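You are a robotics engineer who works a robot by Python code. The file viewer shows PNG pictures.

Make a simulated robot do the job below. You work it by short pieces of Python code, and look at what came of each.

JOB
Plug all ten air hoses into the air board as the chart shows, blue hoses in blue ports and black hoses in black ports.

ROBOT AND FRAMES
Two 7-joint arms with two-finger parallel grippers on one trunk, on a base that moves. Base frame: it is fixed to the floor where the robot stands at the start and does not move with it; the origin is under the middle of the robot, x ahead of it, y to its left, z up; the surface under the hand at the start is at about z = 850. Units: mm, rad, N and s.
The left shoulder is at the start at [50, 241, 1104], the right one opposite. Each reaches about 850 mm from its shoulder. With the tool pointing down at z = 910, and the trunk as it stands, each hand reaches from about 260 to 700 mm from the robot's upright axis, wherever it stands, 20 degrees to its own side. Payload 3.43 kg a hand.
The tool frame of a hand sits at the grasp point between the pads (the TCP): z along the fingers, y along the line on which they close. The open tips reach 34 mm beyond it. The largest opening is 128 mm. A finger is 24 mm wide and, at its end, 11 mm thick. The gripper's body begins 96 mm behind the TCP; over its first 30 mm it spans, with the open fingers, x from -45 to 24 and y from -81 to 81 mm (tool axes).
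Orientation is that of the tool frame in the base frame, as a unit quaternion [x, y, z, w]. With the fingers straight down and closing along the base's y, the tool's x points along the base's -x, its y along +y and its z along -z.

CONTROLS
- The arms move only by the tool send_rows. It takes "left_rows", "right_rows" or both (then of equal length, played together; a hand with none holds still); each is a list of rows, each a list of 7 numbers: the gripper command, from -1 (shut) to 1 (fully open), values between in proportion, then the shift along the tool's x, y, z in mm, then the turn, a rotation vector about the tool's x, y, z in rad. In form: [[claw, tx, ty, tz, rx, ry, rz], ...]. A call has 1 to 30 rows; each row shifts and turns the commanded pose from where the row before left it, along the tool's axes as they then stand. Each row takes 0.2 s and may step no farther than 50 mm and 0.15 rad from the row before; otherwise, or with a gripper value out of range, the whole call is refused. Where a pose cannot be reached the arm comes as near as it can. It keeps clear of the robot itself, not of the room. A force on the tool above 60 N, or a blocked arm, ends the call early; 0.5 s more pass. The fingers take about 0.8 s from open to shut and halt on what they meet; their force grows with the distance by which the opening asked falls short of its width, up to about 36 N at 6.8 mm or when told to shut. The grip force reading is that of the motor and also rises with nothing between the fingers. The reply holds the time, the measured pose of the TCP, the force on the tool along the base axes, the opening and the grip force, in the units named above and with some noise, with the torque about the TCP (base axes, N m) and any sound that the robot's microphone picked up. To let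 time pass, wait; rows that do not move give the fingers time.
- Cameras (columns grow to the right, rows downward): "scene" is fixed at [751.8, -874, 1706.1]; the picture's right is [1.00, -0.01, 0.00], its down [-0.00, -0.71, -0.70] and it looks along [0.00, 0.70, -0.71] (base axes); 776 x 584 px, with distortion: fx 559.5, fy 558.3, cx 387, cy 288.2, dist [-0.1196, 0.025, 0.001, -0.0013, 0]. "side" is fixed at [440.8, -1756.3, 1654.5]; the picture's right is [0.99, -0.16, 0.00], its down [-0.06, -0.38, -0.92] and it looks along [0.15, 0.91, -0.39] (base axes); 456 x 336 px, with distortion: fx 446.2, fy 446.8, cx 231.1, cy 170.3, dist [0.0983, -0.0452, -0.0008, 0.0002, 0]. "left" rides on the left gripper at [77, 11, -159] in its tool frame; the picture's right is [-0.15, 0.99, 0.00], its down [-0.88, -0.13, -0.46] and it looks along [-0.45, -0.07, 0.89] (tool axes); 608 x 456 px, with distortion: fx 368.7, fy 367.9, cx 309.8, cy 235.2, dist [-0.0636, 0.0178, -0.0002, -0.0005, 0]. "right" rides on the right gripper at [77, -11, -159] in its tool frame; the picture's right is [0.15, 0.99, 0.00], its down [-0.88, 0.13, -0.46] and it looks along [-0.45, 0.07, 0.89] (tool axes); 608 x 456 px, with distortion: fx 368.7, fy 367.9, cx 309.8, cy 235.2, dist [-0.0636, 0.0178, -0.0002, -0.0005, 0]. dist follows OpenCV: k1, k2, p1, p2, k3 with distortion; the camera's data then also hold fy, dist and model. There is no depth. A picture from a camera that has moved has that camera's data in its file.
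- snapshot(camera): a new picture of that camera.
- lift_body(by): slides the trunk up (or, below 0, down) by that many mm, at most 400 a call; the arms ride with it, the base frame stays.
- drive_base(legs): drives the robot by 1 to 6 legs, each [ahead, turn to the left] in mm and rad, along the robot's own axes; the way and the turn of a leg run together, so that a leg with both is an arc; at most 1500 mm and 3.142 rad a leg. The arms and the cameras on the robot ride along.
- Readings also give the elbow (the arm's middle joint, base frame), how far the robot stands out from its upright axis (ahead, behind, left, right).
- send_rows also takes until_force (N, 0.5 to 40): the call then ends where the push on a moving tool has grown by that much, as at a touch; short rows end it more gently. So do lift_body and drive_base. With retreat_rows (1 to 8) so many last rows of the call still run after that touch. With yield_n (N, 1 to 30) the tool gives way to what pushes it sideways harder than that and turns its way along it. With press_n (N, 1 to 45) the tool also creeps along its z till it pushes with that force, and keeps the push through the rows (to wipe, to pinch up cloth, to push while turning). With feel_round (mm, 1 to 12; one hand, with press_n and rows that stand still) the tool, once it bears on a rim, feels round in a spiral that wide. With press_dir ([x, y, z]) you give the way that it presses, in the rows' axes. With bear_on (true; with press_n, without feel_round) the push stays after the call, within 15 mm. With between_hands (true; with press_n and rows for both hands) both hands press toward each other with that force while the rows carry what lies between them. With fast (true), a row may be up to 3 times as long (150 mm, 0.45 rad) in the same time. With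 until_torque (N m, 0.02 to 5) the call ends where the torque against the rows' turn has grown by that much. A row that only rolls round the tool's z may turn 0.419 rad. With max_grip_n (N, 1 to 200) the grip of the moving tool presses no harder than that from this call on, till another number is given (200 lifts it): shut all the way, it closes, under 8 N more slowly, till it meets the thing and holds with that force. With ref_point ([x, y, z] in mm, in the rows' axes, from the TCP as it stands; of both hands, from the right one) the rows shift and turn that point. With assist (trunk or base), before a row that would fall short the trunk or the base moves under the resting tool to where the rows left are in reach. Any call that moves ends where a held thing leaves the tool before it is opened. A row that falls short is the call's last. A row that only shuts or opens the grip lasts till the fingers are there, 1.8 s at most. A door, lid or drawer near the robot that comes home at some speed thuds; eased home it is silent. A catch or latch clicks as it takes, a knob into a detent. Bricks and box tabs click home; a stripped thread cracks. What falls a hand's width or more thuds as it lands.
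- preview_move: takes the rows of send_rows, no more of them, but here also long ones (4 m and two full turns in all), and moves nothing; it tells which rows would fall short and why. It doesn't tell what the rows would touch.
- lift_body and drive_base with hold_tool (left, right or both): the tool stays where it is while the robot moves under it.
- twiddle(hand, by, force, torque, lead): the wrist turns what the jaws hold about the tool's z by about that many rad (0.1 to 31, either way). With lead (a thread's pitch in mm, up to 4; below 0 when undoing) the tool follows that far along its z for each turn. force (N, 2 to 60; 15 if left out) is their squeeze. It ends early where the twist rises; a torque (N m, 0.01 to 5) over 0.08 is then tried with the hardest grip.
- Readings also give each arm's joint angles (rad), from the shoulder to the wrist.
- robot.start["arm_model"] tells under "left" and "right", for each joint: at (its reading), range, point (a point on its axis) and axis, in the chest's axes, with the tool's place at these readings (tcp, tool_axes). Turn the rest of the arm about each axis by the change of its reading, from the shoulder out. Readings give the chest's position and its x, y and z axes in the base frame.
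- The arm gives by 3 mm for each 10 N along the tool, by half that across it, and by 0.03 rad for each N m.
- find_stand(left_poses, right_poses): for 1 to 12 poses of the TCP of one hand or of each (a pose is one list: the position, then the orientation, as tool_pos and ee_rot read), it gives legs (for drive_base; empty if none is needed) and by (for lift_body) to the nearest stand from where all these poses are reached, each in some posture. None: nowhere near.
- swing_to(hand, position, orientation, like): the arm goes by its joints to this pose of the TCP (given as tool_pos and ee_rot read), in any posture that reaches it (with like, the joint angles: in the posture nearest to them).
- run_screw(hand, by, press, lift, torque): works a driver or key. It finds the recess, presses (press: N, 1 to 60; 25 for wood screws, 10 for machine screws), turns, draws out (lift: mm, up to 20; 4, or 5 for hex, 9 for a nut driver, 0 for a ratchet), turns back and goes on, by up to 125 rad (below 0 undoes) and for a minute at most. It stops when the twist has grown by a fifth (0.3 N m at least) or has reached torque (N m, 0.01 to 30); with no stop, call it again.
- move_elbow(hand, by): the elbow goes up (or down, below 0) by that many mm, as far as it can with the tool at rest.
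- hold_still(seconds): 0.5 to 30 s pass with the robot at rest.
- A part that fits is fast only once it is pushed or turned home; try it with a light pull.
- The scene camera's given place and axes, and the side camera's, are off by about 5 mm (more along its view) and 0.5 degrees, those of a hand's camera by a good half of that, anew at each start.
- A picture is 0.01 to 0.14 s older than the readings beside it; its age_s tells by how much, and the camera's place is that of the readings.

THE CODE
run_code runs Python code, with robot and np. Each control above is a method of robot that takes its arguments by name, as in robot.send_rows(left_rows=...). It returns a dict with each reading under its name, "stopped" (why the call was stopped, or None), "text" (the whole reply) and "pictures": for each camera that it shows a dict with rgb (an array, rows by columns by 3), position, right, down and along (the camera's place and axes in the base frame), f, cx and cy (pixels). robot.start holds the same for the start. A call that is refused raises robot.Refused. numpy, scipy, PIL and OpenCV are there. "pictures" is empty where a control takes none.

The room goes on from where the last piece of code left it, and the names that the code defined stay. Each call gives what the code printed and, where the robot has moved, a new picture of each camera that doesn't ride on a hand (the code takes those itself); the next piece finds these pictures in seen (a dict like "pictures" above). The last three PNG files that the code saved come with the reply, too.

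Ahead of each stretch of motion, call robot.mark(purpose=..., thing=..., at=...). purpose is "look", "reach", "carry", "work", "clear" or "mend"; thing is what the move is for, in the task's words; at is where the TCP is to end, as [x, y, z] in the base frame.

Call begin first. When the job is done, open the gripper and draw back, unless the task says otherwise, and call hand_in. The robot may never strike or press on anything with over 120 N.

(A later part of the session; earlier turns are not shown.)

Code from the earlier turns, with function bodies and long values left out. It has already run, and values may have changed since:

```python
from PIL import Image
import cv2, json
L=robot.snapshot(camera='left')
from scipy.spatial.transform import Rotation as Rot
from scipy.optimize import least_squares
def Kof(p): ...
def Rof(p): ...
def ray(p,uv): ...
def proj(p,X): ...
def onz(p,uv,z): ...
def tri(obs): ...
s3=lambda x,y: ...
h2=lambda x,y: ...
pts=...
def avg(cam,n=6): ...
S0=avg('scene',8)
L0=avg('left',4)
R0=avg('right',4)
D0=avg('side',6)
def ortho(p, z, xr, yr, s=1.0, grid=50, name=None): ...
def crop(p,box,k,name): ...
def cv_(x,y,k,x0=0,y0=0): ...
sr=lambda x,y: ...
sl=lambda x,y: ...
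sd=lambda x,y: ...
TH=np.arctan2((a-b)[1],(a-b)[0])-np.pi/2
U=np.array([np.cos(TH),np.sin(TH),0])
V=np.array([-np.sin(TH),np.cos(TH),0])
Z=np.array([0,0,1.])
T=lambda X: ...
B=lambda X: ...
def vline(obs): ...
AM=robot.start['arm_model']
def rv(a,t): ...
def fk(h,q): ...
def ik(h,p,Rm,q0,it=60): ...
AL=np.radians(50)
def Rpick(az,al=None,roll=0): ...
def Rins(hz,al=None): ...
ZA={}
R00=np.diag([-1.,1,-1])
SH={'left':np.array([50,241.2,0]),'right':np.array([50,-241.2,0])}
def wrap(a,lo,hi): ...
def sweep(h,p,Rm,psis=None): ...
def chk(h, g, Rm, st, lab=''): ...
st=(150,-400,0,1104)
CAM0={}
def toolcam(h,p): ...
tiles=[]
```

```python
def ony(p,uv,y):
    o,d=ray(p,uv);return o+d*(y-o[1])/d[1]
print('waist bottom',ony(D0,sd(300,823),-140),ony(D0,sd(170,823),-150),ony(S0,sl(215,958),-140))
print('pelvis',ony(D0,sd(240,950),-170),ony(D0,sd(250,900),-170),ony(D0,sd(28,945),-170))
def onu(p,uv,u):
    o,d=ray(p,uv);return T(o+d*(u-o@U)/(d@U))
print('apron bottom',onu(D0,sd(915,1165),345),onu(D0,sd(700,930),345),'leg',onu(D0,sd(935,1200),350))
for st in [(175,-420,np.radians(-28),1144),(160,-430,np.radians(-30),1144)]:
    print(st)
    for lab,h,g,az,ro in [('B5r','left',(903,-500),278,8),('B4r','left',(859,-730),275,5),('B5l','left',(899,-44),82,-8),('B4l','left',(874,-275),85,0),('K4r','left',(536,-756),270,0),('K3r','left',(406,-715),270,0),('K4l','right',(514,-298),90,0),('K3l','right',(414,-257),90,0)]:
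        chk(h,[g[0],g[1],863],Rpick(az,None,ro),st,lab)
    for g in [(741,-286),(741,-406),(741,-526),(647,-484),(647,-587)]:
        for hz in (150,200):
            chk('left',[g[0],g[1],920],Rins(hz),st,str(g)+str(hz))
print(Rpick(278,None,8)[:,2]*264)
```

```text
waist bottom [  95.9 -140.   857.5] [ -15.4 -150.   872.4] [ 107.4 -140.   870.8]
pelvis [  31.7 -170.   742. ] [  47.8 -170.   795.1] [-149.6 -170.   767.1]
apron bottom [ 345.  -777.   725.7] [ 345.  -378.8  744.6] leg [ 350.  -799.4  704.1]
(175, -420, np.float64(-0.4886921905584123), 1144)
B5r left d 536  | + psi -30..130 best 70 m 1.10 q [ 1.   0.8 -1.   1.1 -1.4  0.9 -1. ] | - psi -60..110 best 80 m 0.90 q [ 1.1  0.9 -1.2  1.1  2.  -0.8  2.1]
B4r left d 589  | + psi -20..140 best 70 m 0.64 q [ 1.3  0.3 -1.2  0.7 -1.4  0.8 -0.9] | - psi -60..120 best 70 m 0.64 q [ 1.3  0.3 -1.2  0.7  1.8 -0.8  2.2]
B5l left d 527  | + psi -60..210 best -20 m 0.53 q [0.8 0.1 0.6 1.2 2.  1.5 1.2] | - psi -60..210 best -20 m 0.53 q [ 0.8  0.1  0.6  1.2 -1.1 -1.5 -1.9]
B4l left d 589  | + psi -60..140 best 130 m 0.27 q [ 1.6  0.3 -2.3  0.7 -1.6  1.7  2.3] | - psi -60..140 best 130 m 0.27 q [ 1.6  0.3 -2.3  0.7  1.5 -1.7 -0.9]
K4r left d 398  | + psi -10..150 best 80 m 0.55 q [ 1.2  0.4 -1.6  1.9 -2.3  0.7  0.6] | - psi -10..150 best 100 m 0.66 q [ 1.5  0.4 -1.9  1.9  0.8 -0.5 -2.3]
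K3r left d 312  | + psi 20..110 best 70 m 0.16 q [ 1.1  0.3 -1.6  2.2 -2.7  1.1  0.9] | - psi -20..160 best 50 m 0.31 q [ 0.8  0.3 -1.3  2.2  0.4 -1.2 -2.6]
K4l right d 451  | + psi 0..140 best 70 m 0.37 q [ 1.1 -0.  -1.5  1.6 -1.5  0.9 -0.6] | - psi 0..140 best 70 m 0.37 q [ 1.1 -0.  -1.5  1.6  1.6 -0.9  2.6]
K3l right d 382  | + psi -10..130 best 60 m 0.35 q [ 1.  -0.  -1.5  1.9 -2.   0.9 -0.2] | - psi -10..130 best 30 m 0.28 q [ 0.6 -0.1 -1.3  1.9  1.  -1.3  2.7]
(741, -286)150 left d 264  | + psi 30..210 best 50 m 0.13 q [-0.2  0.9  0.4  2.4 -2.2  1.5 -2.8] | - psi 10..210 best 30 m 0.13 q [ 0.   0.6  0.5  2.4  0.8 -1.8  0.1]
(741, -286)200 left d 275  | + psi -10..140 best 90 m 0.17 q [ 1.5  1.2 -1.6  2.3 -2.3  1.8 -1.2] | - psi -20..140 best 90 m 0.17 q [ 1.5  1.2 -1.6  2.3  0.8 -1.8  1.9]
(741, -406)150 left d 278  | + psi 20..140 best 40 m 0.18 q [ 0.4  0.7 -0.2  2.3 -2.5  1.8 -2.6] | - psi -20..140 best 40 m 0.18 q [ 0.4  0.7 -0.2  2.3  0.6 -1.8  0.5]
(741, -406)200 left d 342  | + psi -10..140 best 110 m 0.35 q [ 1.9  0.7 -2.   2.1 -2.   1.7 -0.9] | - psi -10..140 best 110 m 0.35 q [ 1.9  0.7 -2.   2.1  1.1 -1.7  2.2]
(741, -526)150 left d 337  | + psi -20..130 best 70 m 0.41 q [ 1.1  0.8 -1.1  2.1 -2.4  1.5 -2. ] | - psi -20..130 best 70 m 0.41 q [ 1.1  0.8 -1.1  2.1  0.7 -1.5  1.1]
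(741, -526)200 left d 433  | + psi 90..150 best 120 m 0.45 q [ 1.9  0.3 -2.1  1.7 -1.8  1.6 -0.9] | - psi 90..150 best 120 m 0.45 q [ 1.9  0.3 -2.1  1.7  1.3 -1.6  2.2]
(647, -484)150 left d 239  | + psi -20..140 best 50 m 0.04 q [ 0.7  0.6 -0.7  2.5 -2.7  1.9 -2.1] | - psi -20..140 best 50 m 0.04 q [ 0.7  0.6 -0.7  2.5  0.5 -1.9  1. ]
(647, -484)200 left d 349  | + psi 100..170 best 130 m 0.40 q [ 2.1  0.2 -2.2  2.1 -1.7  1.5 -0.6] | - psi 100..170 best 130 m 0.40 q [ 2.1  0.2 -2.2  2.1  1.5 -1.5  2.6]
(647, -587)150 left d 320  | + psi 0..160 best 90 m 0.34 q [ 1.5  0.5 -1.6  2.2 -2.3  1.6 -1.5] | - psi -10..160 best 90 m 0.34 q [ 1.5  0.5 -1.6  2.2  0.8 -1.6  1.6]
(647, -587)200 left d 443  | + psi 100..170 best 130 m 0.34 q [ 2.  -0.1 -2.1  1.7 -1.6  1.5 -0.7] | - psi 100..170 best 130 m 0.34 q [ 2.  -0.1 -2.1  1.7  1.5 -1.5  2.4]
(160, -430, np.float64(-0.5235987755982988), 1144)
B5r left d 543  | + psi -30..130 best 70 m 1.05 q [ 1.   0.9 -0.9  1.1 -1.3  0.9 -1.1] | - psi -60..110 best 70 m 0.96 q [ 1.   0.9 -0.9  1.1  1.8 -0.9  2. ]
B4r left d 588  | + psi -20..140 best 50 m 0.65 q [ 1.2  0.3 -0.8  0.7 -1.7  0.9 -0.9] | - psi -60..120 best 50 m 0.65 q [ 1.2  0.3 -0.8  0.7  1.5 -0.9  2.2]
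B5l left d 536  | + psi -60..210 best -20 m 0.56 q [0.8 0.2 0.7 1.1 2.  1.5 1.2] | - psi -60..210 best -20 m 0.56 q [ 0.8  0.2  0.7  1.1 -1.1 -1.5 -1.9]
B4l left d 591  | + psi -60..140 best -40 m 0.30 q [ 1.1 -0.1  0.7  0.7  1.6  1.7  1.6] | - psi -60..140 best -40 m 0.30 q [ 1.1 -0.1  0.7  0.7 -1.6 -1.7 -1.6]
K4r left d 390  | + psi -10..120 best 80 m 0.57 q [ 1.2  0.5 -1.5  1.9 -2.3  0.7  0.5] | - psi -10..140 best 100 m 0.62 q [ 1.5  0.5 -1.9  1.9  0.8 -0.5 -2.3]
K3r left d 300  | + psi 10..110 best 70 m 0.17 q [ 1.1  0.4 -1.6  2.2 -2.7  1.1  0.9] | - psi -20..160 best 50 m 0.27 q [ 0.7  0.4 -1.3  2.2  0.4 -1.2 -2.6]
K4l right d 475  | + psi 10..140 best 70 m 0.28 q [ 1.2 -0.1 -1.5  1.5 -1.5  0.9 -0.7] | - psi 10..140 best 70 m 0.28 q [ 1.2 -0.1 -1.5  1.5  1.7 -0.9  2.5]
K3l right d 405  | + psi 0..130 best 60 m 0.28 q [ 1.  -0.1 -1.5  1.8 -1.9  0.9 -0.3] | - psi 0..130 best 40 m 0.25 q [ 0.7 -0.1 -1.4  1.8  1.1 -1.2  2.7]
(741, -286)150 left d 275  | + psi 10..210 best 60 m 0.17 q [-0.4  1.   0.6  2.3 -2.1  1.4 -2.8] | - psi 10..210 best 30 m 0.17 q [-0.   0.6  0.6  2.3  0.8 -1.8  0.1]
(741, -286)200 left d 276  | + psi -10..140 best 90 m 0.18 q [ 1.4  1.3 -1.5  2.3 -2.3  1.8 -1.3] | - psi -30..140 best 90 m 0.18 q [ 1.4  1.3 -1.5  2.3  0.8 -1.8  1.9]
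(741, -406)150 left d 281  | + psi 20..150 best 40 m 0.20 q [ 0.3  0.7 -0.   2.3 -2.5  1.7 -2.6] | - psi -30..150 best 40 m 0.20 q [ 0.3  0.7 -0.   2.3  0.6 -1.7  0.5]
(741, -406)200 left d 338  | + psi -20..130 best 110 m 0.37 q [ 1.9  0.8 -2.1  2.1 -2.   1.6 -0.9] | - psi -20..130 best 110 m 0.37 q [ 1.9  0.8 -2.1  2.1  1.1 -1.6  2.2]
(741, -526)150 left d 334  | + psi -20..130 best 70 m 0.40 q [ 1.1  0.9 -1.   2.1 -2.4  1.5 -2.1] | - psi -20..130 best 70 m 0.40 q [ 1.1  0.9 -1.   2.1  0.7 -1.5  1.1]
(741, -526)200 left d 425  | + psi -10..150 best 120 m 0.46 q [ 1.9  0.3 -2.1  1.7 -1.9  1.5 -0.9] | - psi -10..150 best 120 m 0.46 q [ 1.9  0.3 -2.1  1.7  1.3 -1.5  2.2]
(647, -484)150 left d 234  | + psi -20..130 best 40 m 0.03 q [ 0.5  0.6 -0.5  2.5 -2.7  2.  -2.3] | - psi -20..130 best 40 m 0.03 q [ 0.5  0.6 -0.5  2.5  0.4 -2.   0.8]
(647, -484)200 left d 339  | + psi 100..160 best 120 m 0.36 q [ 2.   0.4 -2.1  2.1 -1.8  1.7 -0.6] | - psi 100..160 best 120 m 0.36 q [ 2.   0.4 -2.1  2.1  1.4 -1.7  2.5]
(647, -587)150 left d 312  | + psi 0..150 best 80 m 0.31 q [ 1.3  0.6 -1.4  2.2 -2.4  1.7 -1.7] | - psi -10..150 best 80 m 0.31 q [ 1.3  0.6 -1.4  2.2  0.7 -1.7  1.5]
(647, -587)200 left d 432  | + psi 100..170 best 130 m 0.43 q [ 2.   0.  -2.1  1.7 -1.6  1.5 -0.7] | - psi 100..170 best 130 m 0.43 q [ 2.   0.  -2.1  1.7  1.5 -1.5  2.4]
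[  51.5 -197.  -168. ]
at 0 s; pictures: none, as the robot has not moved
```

```python
def arcd(h0,h1,r):
    s=np.sign(h1-h0);return s*r*np.array([np.sin(h1)-np.sin(h0),np.cos(h0)-np.cos(h1)])
h0=-TH;h2_=np.radians(-30);goal=np.array([155,-430])
def res(x):
    h,d=x;return arcd(h0,h,60)+d*np.array([np.cos(h),np.sin(h)])+arcd(h,h2_,150)-goal
x=least_squares(res,[-1.3,270]).x
legs=[[60*abs(x[0]-h0),x[0]-h0],[x[1],0],[150*abs(h2_-x[0]),h2_-x[0]]];legs=[[float(a),float(b)] for a,b in legs];print(legs)
robot.mark(purpose='reach',thing='blue air hose behind the air board',at=B([903,-500,880]).tolist())
r=robot.lift_body(by=70);print(r['stopped'],r['chest position'])
r=robot.drive_base(legs=legs);print(r['text'])
last=r
print(T([r['robot x, y, heading'][0],r['robot x, y, heading'][1],0]),np.degrees(r['robot x, y, heading'][2]-TH))
L1=avg('left',4);R1=avg('right',4)
Image.fromarray(L1['rgb']).resize((1216,912),Image.LANCZOS).save('l.png');Image.fromarray(R1['rgb']).resize((1216,912),Image.LANCZOS).save('r.png')
for i in range(3):print(robot.snapshot(camera='left')['pictures']['left']['position'])
```

```text
[[60.080754018030404, -1.0013459003005067], [283.23192802984903, 0.0], [132.35889739440245, 0.8823926492960162]]
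None [-0.8, -1.0, 1174.0]
time: 8.4
left_tool_pos: [795.8, -217.9, 1278.6]
left_ee_rot: [0.083, 0.997, 0.0, 0.0]
left_force: [0.4, -0.1, -0.3]
left_ft_torque: [-0.02, -0.02, -0.01]
left_opening: 127.9
left_grip_force: 0.2
left_joint angles: [2.381, 0.468, -1.805, 1.115, -0.97, 2.011, -2.443]
left_elbow: [608.5, -23.4, 1378.5]
right_tool_pos: [692.9, -548.0, 1197.9]
right_ee_rot: [0.083, 0.997, 0.0, -0.001]
right_force: [-0.3, -0.4, -0.4]
right_ft_torque: [0.0, 0.01, 0.0]
right_opening: 128.0
right_grip_force: 0.0
right_joint angles: [2.018, 0.517, -1.332, 1.553, -1.152, 2.012, -1.962]
right_elbow: [538.7, -764.8, 1298.1]
trunk travel left (down, up): [-345.0, 56.0]
robot x, y, heading: [303.1, -344.8, -0.17]
stands out: [513.0, 280.0, 433.0, 445.0]
chest position: [303.3, -344.4, 1175.0]
chest axes: [[0.9861, -0.166, 0.0], [0.166, 0.9861, 0.0001], [0.0, -0.0001, 1.0]]
[ 142.9 -436.3    0. ] -32.92476327530637
[ 722.2 -196.7 1438. ]
[ 722.2 -196.7 1438. ]
[ 722.2 -196.7 1438. ]
at 8 s; pictures: scene, side, l.png, r.png
```

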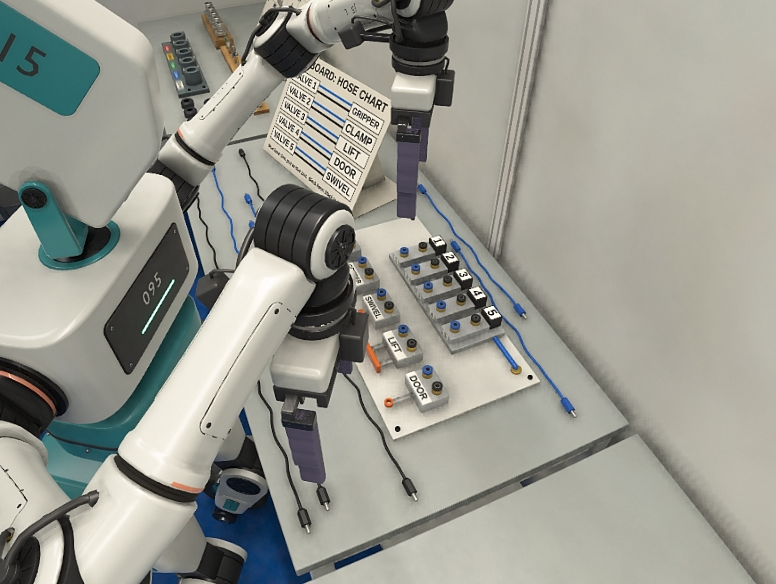

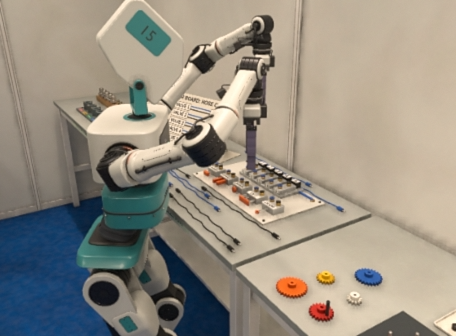

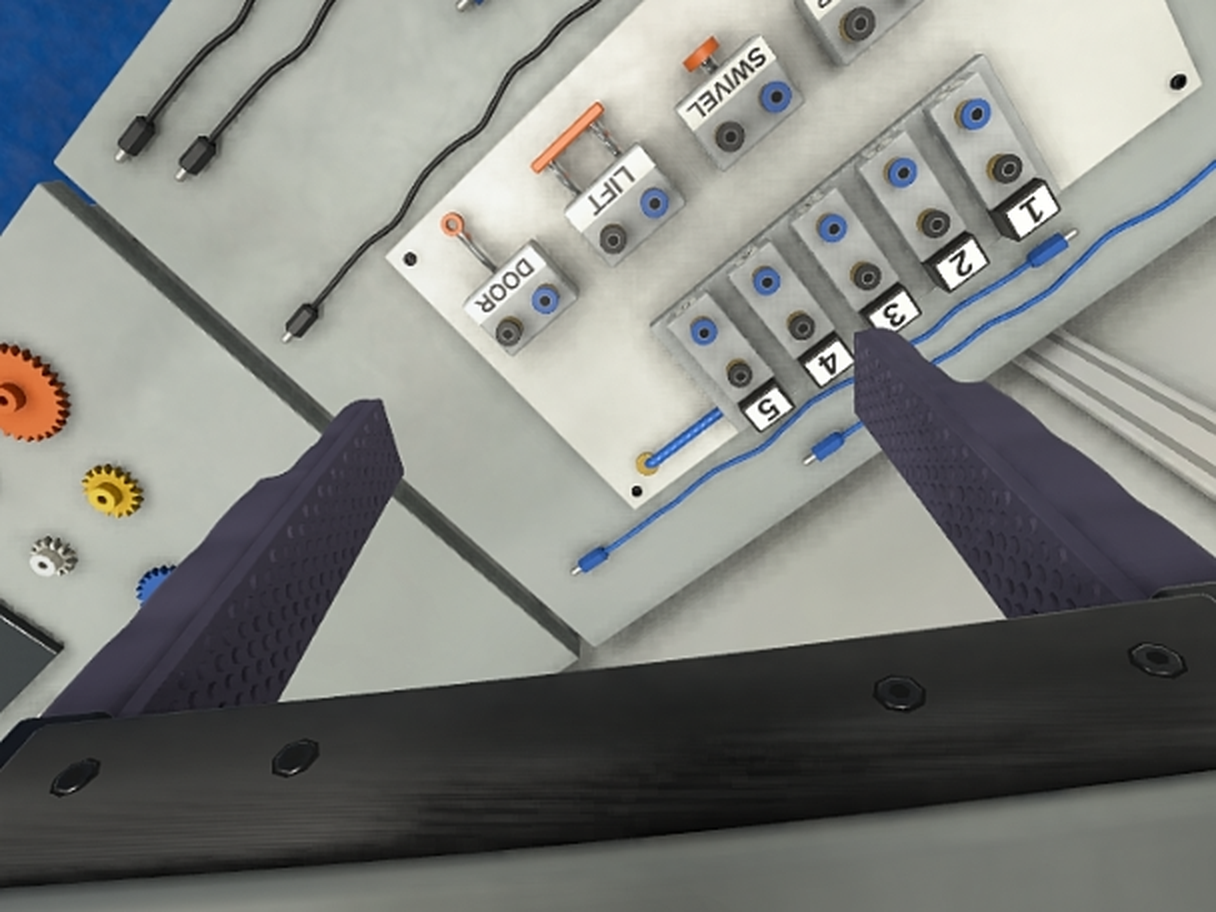

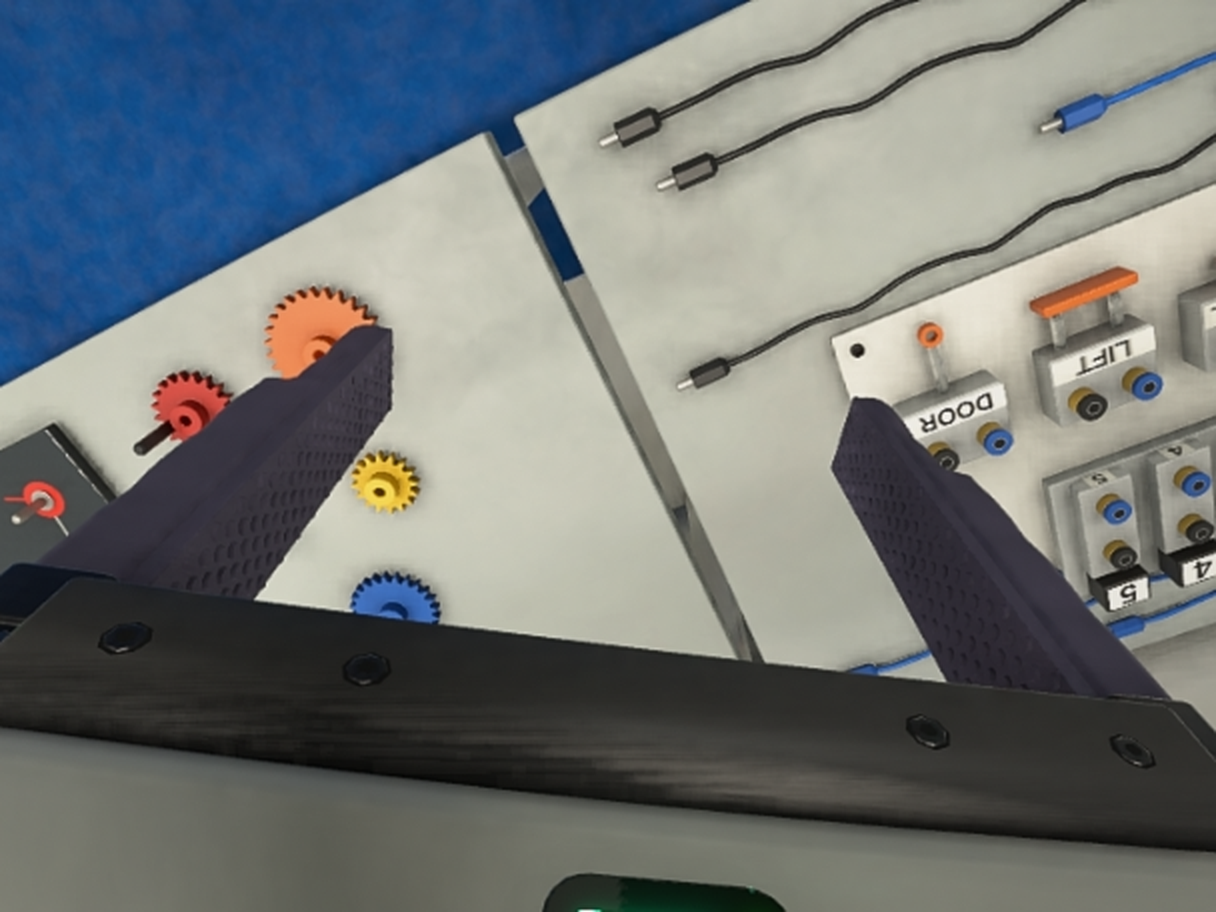

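```python
PORT={}
for i,n in enumerate(['clamp','grip','swivel','lift','door']):
    PORT[n+'B']=np.array([647,-177-103*i,907.]);PORT[n+'K']=np.array([647,-215-103*i,907.])
for i in range(5):
    PORT['v%dB'%(i+1)]=np.array([741,-288-60*i,907.]);PORT['v%dK'%(i+1)]=np.array([785,-288-60*i,907.])
def patch(p,c,half=16,s=5,ax=None):
    a1,a2=(-V,-U) if ax is None else ax
    g=np.arange(-half*s,half*s+1)/s;X,Y=np.meshgrid(g,g)
    uv=proj(p,B(c)+X.ravel()[:,None]*a1+Y.ravel()[:,None]*a2).astype(np.float32)
    return cv2.remap(p['rgb'],uv[:,0].reshape(X.shape),uv[:,1].reshape(X.shape),cv2.INTER_CUBIC)
def sheet(rows,name):
    w=max(sum(t.shape[1] for t in r) for r in rows)
    Image.fromarray(np.vstack([np.pad(np.hstack(r),((0,2),(0,w-sum(t.shape[1] for t in r)),(0,0))) for r in rows])).save(name)
names=list(PORT)
rows=[]
for p in (S0,L1,R1,L0):
    for k in (0,10):
        rows.append([patch(p,PORT[n],15,5) for n in names[k:k+10]])
sheet(rows,'ports.png')
```

```text
at 8 s; pictures: ports.png
```

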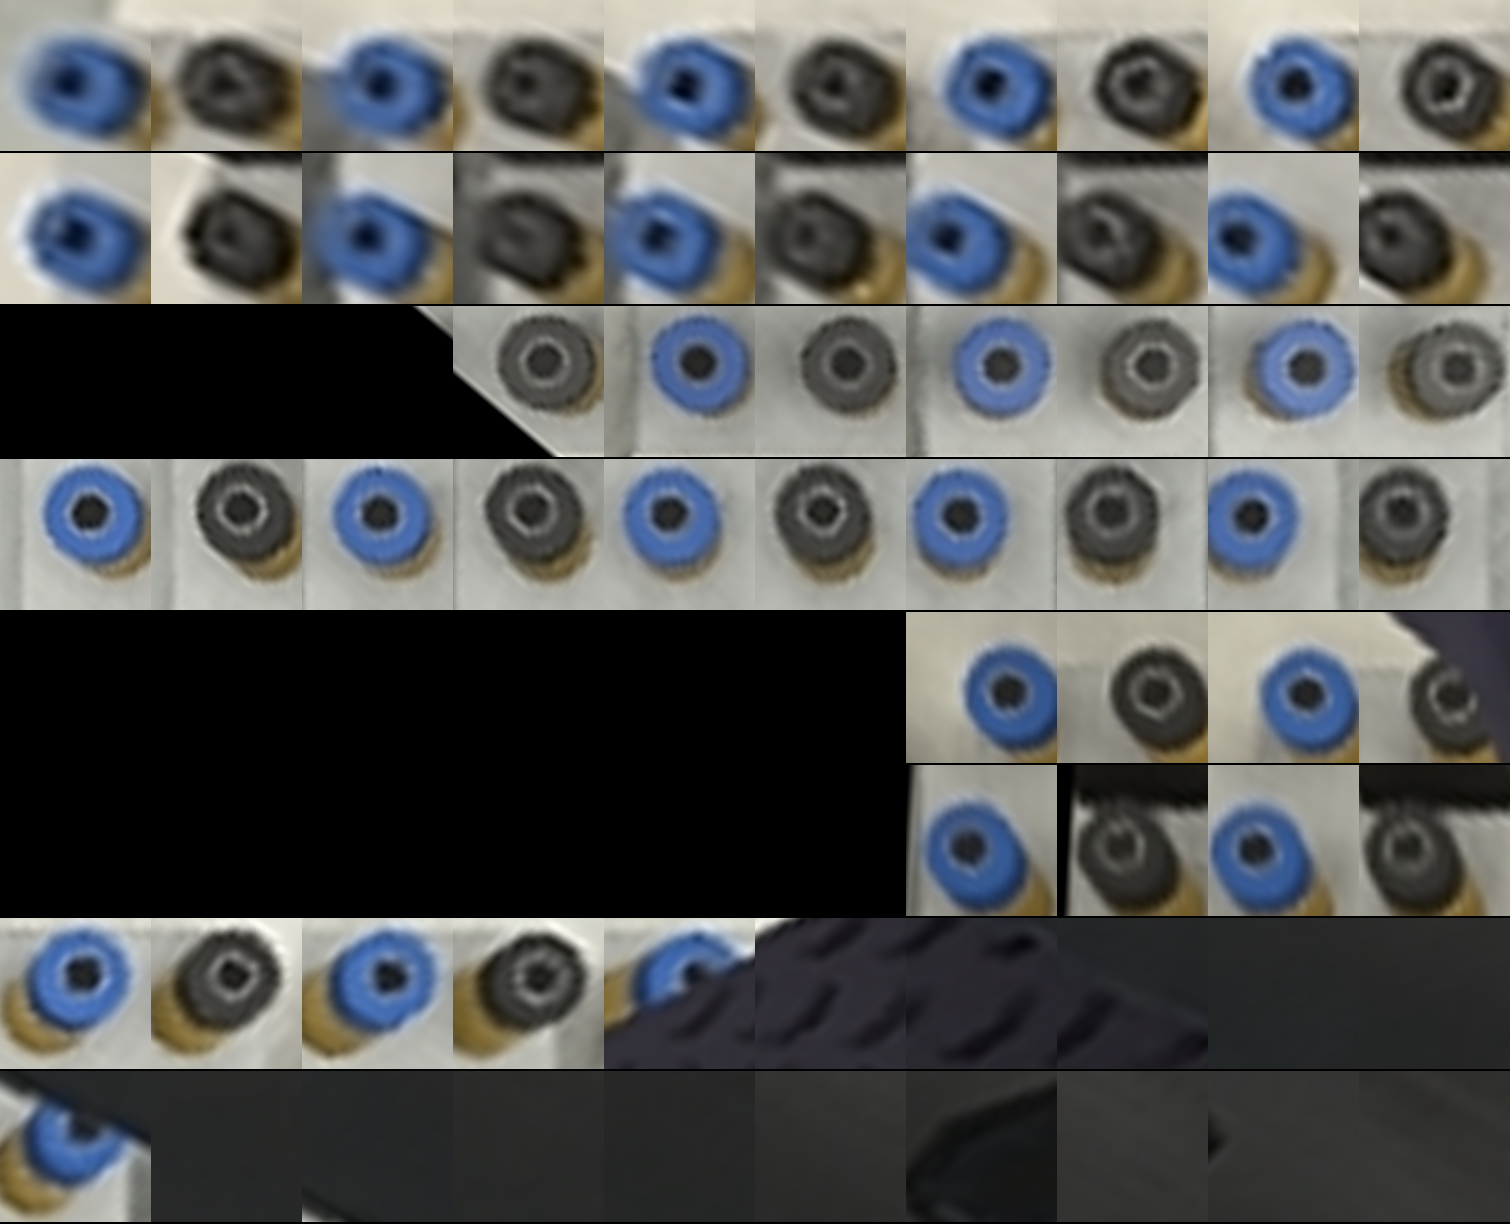

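```python
from scipy import ndimage as ndi
def hole(p,c,guess=(0,0),rad=2.5,s=5,half=16):
    """guess in patch mm (right,down). returns pixel uv and table point"""
    im=patch(p,c,half,s).astype(float);g=im.max(2)
    k=np.arange(-7*s,7*s+1)/s;r=np.hypot(*np.meshgrid(k,k))
    a=np.clip((3.0-r)/1.0+.5,0,1);b=np.exp(-((r-4.6)/0.9)**2);ker=b/b.sum()-a/a.sum()
    sc=cv2.filter2D(g,-1,ker);gg=np.arange(-half*s,half*s+1)/s;X,Y=np.meshgrid(gg,gg)
    m=np.hypot(X-guess[0],Y-guess[1])<rad;i,j=np.unravel_index(np.argmax(np.where(m,sc,-1e9)),sc.shape)
    dx=.5*(sc[i,j-1]-sc[i,j+1])/(sc[i,j-1]-2*sc[i,j]+sc[i,j+1]);dy=.5*(sc[i-1,j]-sc[i+1,j])/(sc[i-1,j]-2*sc[i,j]+sc[i+1,j])
    x=gg[j]+np.clip(dx,-1,1)/s;y=gg[i]+np.clip(dy,-1,1)/s
    P=np.array(c)+[-y,-x,0];return proj(p,B(P)),P,sc[i,j]
OBS=[] # (cam, picture, point name, uv, sigma)
G={'S0':(S0,'scene',[(70,83),(226,83),(381,84),(526,83),(686,84),(833,84),(991,83),(1139,84),(1296,85),(1446,87)],[(75,235),(228,235),(367,237),None,(658,237),(808,236),(948,238),(1102,236),(1238,239),(1390,236)]),
'L1':(L1,'left',[None]*3+[(545,361),(698,363),(848,363),(1001,366),(1154,365),(1307,368),(1458,368)],[(90,511),(241,509),(379,513),(532,509),(669,513),(822,510),(960,515),(1112,511),(1252,516),(1403,511)]),
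'R1':(R1,'right',[None]*6+[(1009,691),(1156,692),(1306,695),None],[None]*6+[(968,847),(1122,846),(1256,850),(1408,846)]),
'L0':(L0,'left',[(82,974),(233,975),(389,976),(540,977)]+[None]*6,[None]*10)}
for key,(p,cam,a,b) in G.items():
    for n,g in zip(names,a+b):
        if g is None:continue
        gs=((g[0]%151-75)/5,(g[1]%153-75)/5);uv,P,sc=hole(p,PORT[n],gs,1.5)
        OBS.append((cam,p,n,uv,0.35 if cam=='scene' else 0.25))
# screws (dark blobs)
def blob(p,uv,r=4):
    g=p['rgb'].astype(float).mean(2)
    uv=np.array(uv,float)
    for _ in range(3):
        Y,X=np.mgrid[:g.shape[0],:g.shape[1]];m=np.hypot(X-uv[0],Y-uv[1])<r
        w=np.clip(150-g,0,90)*m;uv=np.array([(w*X).sum(),(w*Y).sum()])/w.sum()
    return uv
for n,lst in {'s1':[('scene',S0,s3(378,652)),('left',L0,h2(483,408))],'s2':[('scene',S0,s3(698,565)),('left',L0,h2(664,650)),('left',L1,h2(1178,81))],
 's3':[('scene',S0,s3(653,1197)),('left',L0,h2(45,674)),('left',L1,h2(410,259)),('right',R1,h2(857,350))],'s4':[('scene',S0,s3(1050,1042)),('left',L1,h2(637,491))]}.items():
    for cam,p,uv in lst:OBS.append((cam,p,n,blob(p,uv,5.5),0.4))
# plug bodies (coloured centroid is view dependent -> loose)
for k,(a,b,c) in pts.items():
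    if k=='clampB':continue
    for cam,p,uv in (('scene',S0,a),('left',L0,b),('right',R0,c)):OBS.append((cam,p,'p'+k,np.array(uv),0.9))
for k,a,b,c in [('K2b',s3(372,1461),h2(137,134),h2(638,125)),('K3b',s3(429,1397),h2(199,155),h2(694,171)),('K4b',s3(688,1370),h2(302,319),h2(711,373))]:
    for cam,p,uv in (('scene',S0,a),('left',L1,b),('right',R1,c)):OBS.append((cam,p,'p'+k,np.array(uv),0.9))
OBS.append(('right',R1,'pB2b',np.array(h2(1081,112)),0.9))
FOBS=[('left',[12,-64,34],(190.2,199.3)),('left',[-12,-64,34],(201.3,236.8)),('left',[12,64,34],(426.9,166.2)),('left',[-12,64,34],(427.2,205.3)),
('right',[12,-64,34],(195.2,164.3)),('right',[-12,-64,34],(195.2,203.7)),('right',[12,64,34],(426.6,198.1)),('right',[-12,64,34],(415.3,233.3))]
CAL={c:np.zeros(6) for c in ('scene','left','right','side')}
def corr(p,c):
    q=dict(p);Rc=Rof(p);q['position']=np.array(p['position'])+Rc@c[:3];q['right'],q['down'],q['along']=(Rc@Rot.from_rotvec(c[3:]/1000).as_matrix()).T;return q
def board(b):
    u0,v0,z0,th,pa,db,du,dv,pv,dk,zv=b;o={};Rz=rv(Z,th/1000)
    for i,n in enumerate(['clamp','grip','swivel','lift','door']):
        o[n+'B']=[0,-pa*i,0];o[n+'K']=[0,-pa*i-db,0]
    for i in range(5):
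        o['v%dB'%(i+1)]=[du,dv-pv*i,zv];o['v%dK'%(i+1)]=[du+dk,dv-pv*i,zv]
    return {k:Rz@np.array(v)+[u0,v0,z0] for k,v in o.items()}
BP=np.array([647,-177,907,0,103.5,38,94,-113,58,44,0.]);FREE={};FG=np.zeros(3)
def bundle():
    global BP,FG,PORT
    fr=sorted({o[2] for o in OBS if o[2] not in names})
    for n in fr:
        if n not in FREE:FREE[n]=T(tri([(o[1],o[3]) for o in OBS if o[2]==n])[0])
    cams=['scene','left','right']
    def unpack(x):
        return {c:x[6*i:6*i+6] for i,c in enumerate(cams)},x[18:29],x[29:32],{n:x[32+3*i:35+3*i] for i,n in enumerate(fr)}
    groups={}
    for o in OBS:groups.setdefault(id(o[1]),[]).append(o)
    def res(x,det=False):
        cal,b,fg,F=unpack(x);P={**board(b),**F};r=[];D=[]
        for g in groups.values():
            q=corr(g[0][1],cal[g[0][0]]);e=np.atleast_2d(proj(q,B([P[o[2]] for o in g])))-np.array([o[3] for o in g])
            r.append((e/np.array([o[4] for o in g])[:,None]).ravel());D.append((g[0][0],len(g),np.round(np.sqrt((e**2).mean()),2),np.round(e.mean(0),2).tolist()))
        for h,X,uv in FOBS:
            X=np.array(X,float);X=X+[np.sign(X[0])*fg[0],np.sign(X[1])*fg[1],fg[2]]
            e=proj(corr(toolcam(h,L0),cal[h]),X)-uv;r.append(e/0.5);D.append((h,np.round(e,1).tolist()))
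        r+=[cal['scene']/[4,4,7,8,8,8],cal['left']/[2.5,2.5,4,5,5,5],cal['right']/[2.5,2.5,4,5,5,5],fg/[.5,.5,.7]]
        return D if det else np.concatenate(r)
    x0=np.r_[np.concatenate([CAL[c] for c in cams]),BP,FG,np.concatenate([FREE[n] for n in fr])]
    s=least_squares(res,x0,loss='soft_l1',f_scale=2);cal,BP,FG,F=unpack(s.x);CAL.update(cal);FREE.update(F);PORT=board(BP)
    sd_=np.sqrt(np.diag(np.linalg.inv(s.jac.T@s.jac)))
    print(res(s.x,True));print(CAL);print('board',BP,'\nsd',sd_[18:29],'finger',FG,sd_[6:18])
bundle();print(FREE)
```

```text
[('scene', 34, np.float64(0.2), [-0.03, 0.02]), ('left', 23, np.float64(0.09), [0.02, 0.02]), ('right', 12, np.float64(0.17), [-0.06, -0.03]), ('left', 15, np.float64(0.23), [0.02, -0.08]), ('right', 8, np.float64(0.38), [0.01, 0.24]), ('left', [-0.2, 0.0]), ('left', [0.1, -0.6]), ('left', [0.1, 0.0]), ('left', [0.0, 0.8]), ('right', [0.3, 0.2]), ('right', [-0.1, -0.2]), ('right', [-0.1, -0.4]), ('right', [0.0, 0.2])]
{'scene': array([-0.5,  1.7,  0.5, -1.8,  6.6, -1.8]), 'left': array([-0.1,  0.2,  5.5,  4.3,  3.9, -0.2]), 'right': array([-0.3, -0. ,  0.2, -4.9, -1.4, -2.8]), 'side': array([0., 0., 0., 0., 0., 0.])}
board [ 652.7 -177.5  899.9   -3.   103.9   37.9   94.9 -110.8   58.    44.9   -0.2] 
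sd [1.  0.7 1.5 0.7 0.1 0.2 0.3 0.4 0.1 0.2 0.5] finger [-0.5  0.4 -0.2] [0.5 0.6 1.5 2.3 2.  0.8 0.4 0.7 1.5 2.8 1.5 1.1]
{'pB1b': array([ 417.3, -184.1,  855.7]), 'pB2a': array([472. , -23.3, 855.2]), 'pB2b': array([ 471.3, -483.4,  855.3]), 'pB3b': array([ 494. , -368.2,  855.3]), 'pK1b': array([ 364.5, -181.5,  857.2]), 'pK2a': array([ 372.8, -282.9,  855. ]), 'pK2b': array([ 368.5, -742.1,  855.7]), 'pK3a': array([ 417. , -260.1,  854.7]), 'pK3b': array([ 407.8, -720.3,  854.3]), 'pK4a': array([ 517.9, -301. ,  856.2]), 'pK4b': array([ 538.8, -760.3,  855.4]), 's1': array([ 565.6, -149.3,  857.7]), 's2': array([ 835.5, -150. ,  857.3]), 's3': array([ 564.3, -658.7,  857.6]), 's4': array([ 833.9, -659.4,  856.6])}
at 8 s; pictures: none, as the robot has not moved
```

```python
C=lambda p,cam:corr(p,CAL[cam])
S0c=C(S0,'scene');L1c=C(L1,'left');R1c=C(R1,'right');R0c=C(R0,'right');L0c=C(L0,'left')
crop(L1,(480,140,608,270),8,'a.png');crop(S0,(480,0,560,280),5,'b.png')
def tpatch(p,z,ur,vr,s=4,grid=20,name=None,gam=1):
    us=np.arange(ur[1],ur[0],-1/s);vs=np.arange(vr[1],vr[0],-1/s);X,Y=np.meshgrid(us,vs,indexing='ij')
    uv=proj(p,B(np.stack([X.ravel(),Y.ravel(),np.full(X.size,z)],1))).astype(np.float32)
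    im=cv2.remap(p['rgb'],uv[:,0].reshape(X.shape),uv[:,1].reshape(X.shape),cv2.INTER_CUBIC)
    if gam!=1: im=(255*(im/255.)**gam).astype(np.uint8)
    if grid:
        ov=im.copy()
        for x in range(int(np.ceil(ur[0]/grid)*grid),int(ur[1]),grid):
            r=int(round((ur[1]-x)*s));cv2.line(ov,(0,r),(im.shape[1],r),(255,0,0),1)
            for m in (im,ov):cv2.putText(m,str(x),(2,r-2),0,0.42,(255,0,0),1)
        for y in range(int(np.ceil(vr[0]/grid)*grid),int(vr[1]),grid):
            c=int(round((vr[1]-y)*s));cv2.line(ov,(c,0),(c,im.shape[0]),(255,0,0),1)
            for m in (im,ov):cv2.putText(m,str(y),(c+2,12),0,0.42,(255,0,0),1)
        im=cv2.addWeighted(im,0.72,ov,0.28,0)
    if name:Image.fromarray(im).save(name)
    return im
sheet([[tpatch(L1c,856,(780,990),(-800,-200),2.5,50)],[tpatch(R1c,856,(345,430),(-775,-690),8,10),tpatch(R0c,856,(345,430),(-315,-230),8,10)]],'c.png')
```

```text
at 8 s; pictures: a.png, b.png, c.png
```

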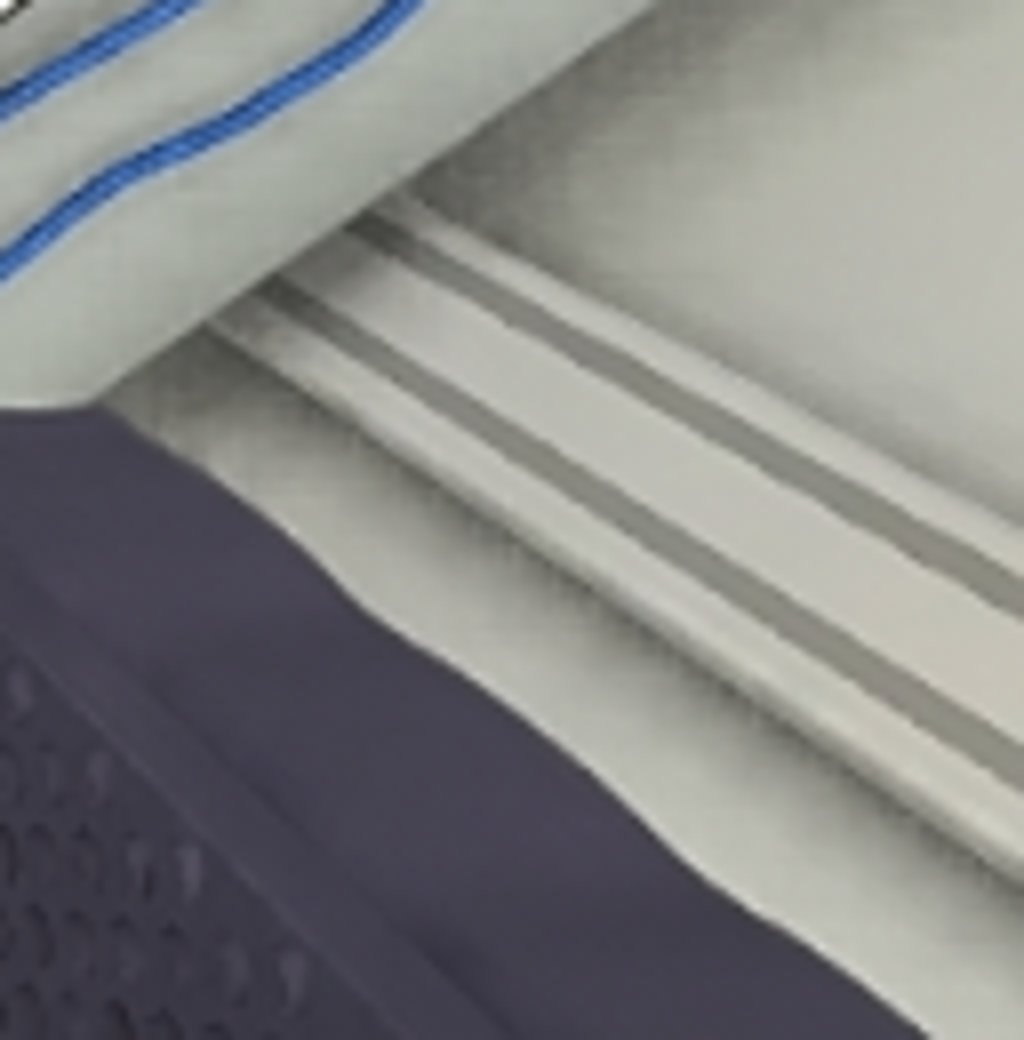

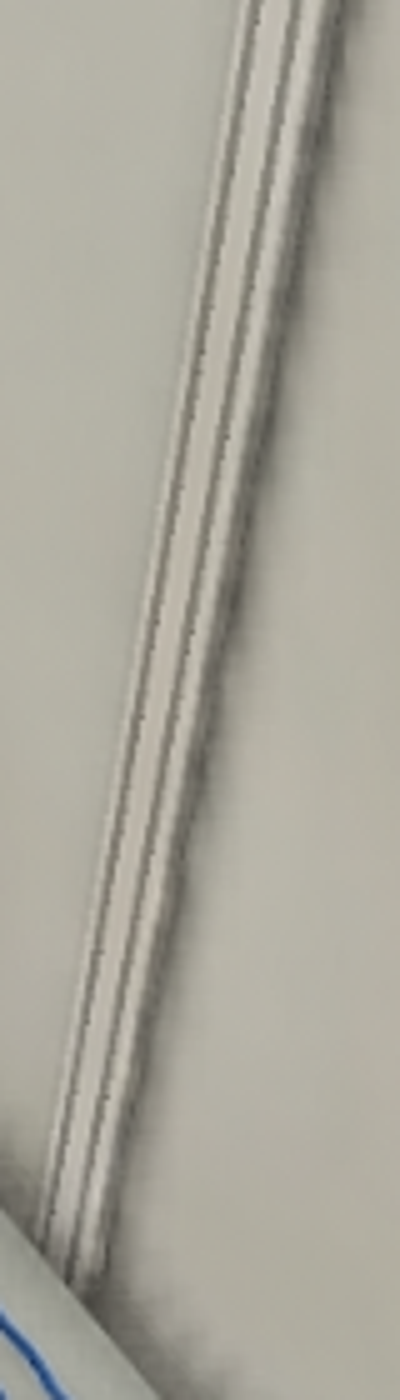

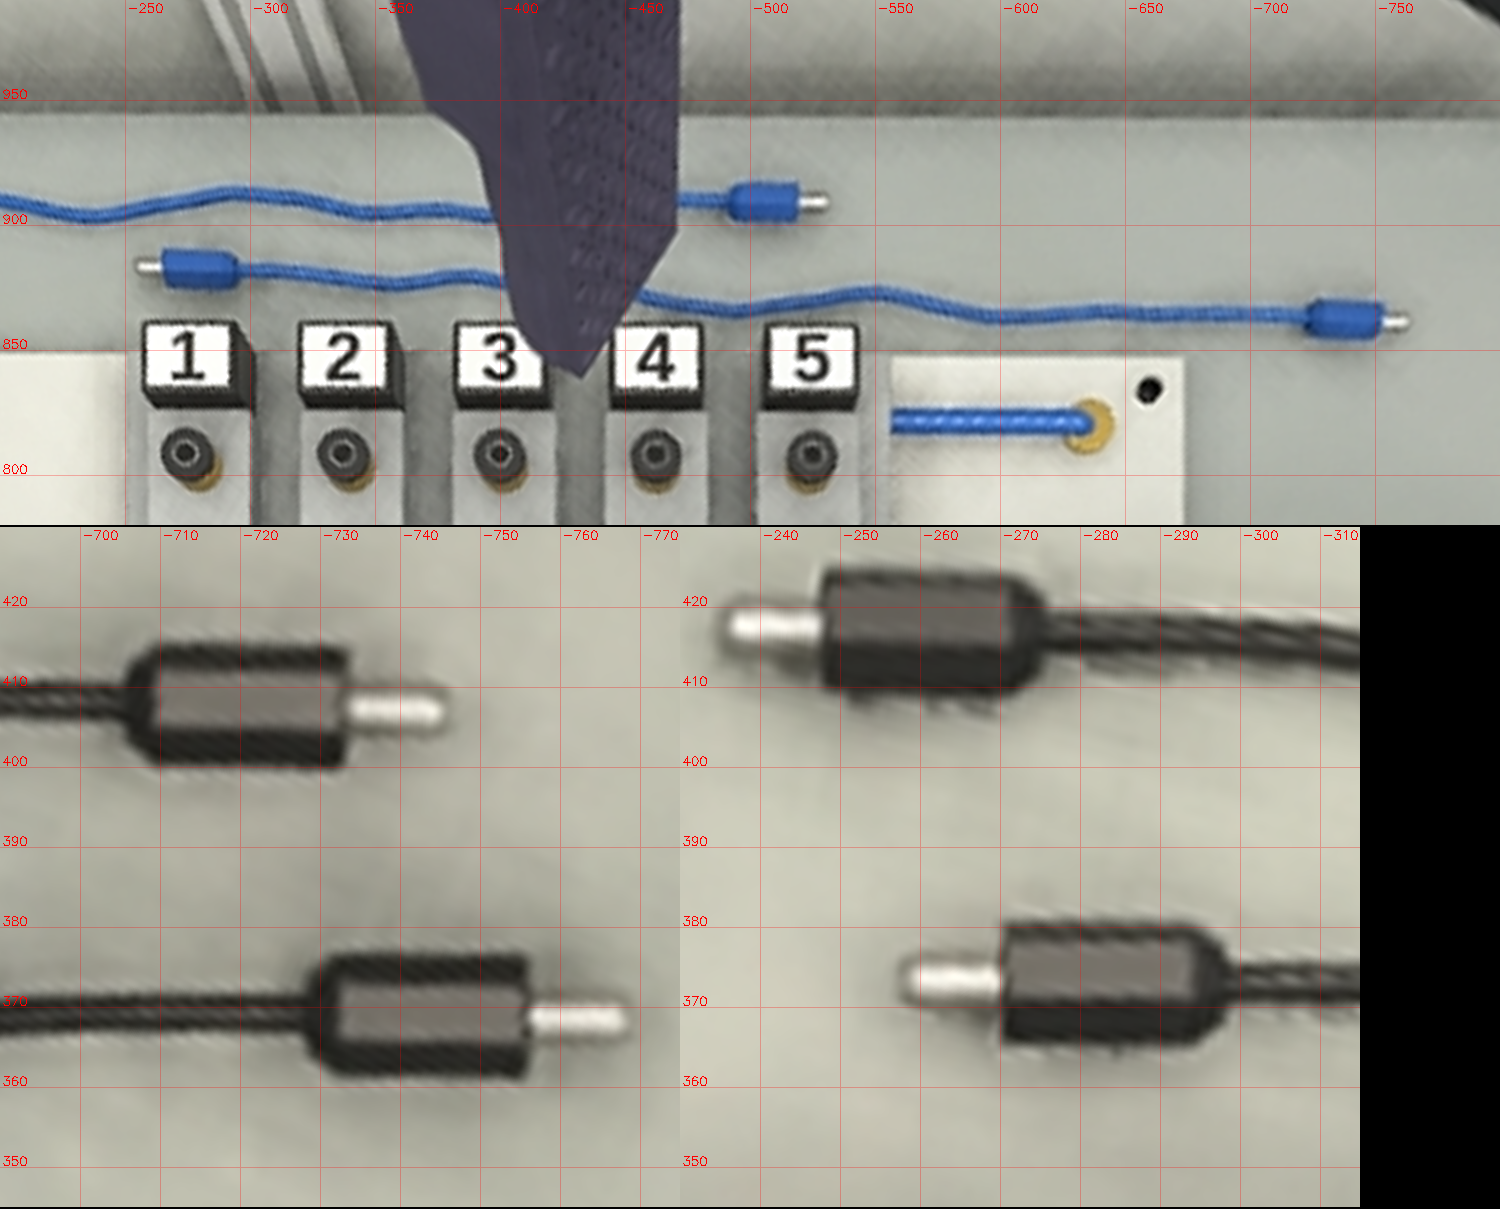

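```python
la=lambda x,y:cv_(x,y,8,480,140);sb=lambda x,y:cv_(x,y,5,480,0)
print('groove left',vline([(L1c,la(400,243)),(L1c,la(1000,586)),(S0c,sb(257,10)),(S0c,sb(52,1230))]))
print('groove right',vline([(L1c,la(320,317)),(L1c,la(1000,757)),(S0c,sb(299,10)),(S0c,sb(78,1260))]))
print('back edge',T(onz(L1c,la(600,35),849)),T(onz(L1c,h2(596,645),849)))
print('coil5',T(tri([(L1c,h2(769,408)),(S0c,s3(935,850)),(R1c,h2(1127,591))])[0]),'coil1',T(tri([(L1c,h2(1032,211)),(S0c,s3(773,632))])[0]))
S1=avg('scene',3);S1c=C(S1,'scene')
def pose(r,h):return np.array(r[h+'_tool_pos'],float),Rot.from_quat(r[h+'_ee_rot']).as_matrix()
def drawbox(im,p,k,off,t,Rm,lo,hi,col):
    cs=np.array([[x,y,z] for x in (lo[0],hi[0]) for y in (lo[1],hi[1]) for z in (lo[2],hi[2])]);q=((proj(p,t+cs@Rm.T)-off+.5)*k-.5).astype(int)
    for i in range(8):
        for j in range(i):
            if bin(i^j).count('1')==1:cv2.line(im,tuple(q[i]),tuple(q[j]),col,1)
t,Rm=pose(last,'right');off=np.array([170,170]);im=cv2.resize(S1['rgb'][170:500,170:420],None,fx=4,fy=4,interpolation=cv2.INTER_CUBIC)
drawbox(im,S1c,4,off,t,Rm,(-24,-81,-126),(24,81,-96),(255,0,0));drawbox(im,S1c,4,off,t,Rm,(-30,-55,-165),(30,55,-126),(0,255,0));drawbox(im,S1c,4,off,t,Rm,(-12,-75,0),(12,-64,34),(255,255,0));drawbox(im,S1c,4,off,t,Rm,(67,-21,-169),(87,-1,-149),(0,255,255))
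t,Rm=pose(last,'left');off=np.array([320,0]);im2=cv2.resize(S1['rgb'][0:240,320:480],None,fx=5,fy=5,interpolation=cv2.INTER_CUBIC)
drawbox(im2,S1c,5,off,t,Rm,(-24,-81,-126),(24,81,-96),(255,0,0));drawbox(im2,S1c,5,off,t,Rm,(-30,-55,-165),(30,55,-126),(0,255,0));drawbox(im2,S1c,5,off,t,Rm,(-12,-75,0),(12,-64,34),(255,255,0));drawbox(im2,S1c,5,off,t,Rm,(67,1,-169),(87,21,-149),(0,255,255))
Image.fromarray(np.hstack([im[:1200+120],np.pad(im2,((0,120),(0,0),(0,0)))])).save('a.png')
```

```text
groove left [ 964.1 -302.3    0. ]
groove right [ 964.4 -324.6    0. ]
back edge [ 947.8 -251.1  849. ] [ 945.4 -808.   849. ]
coil5 [ 829.2 -519.7  894.3] coil1 [ 828.9 -288.8  897.9]
at 8 s; pictures: a.png
```

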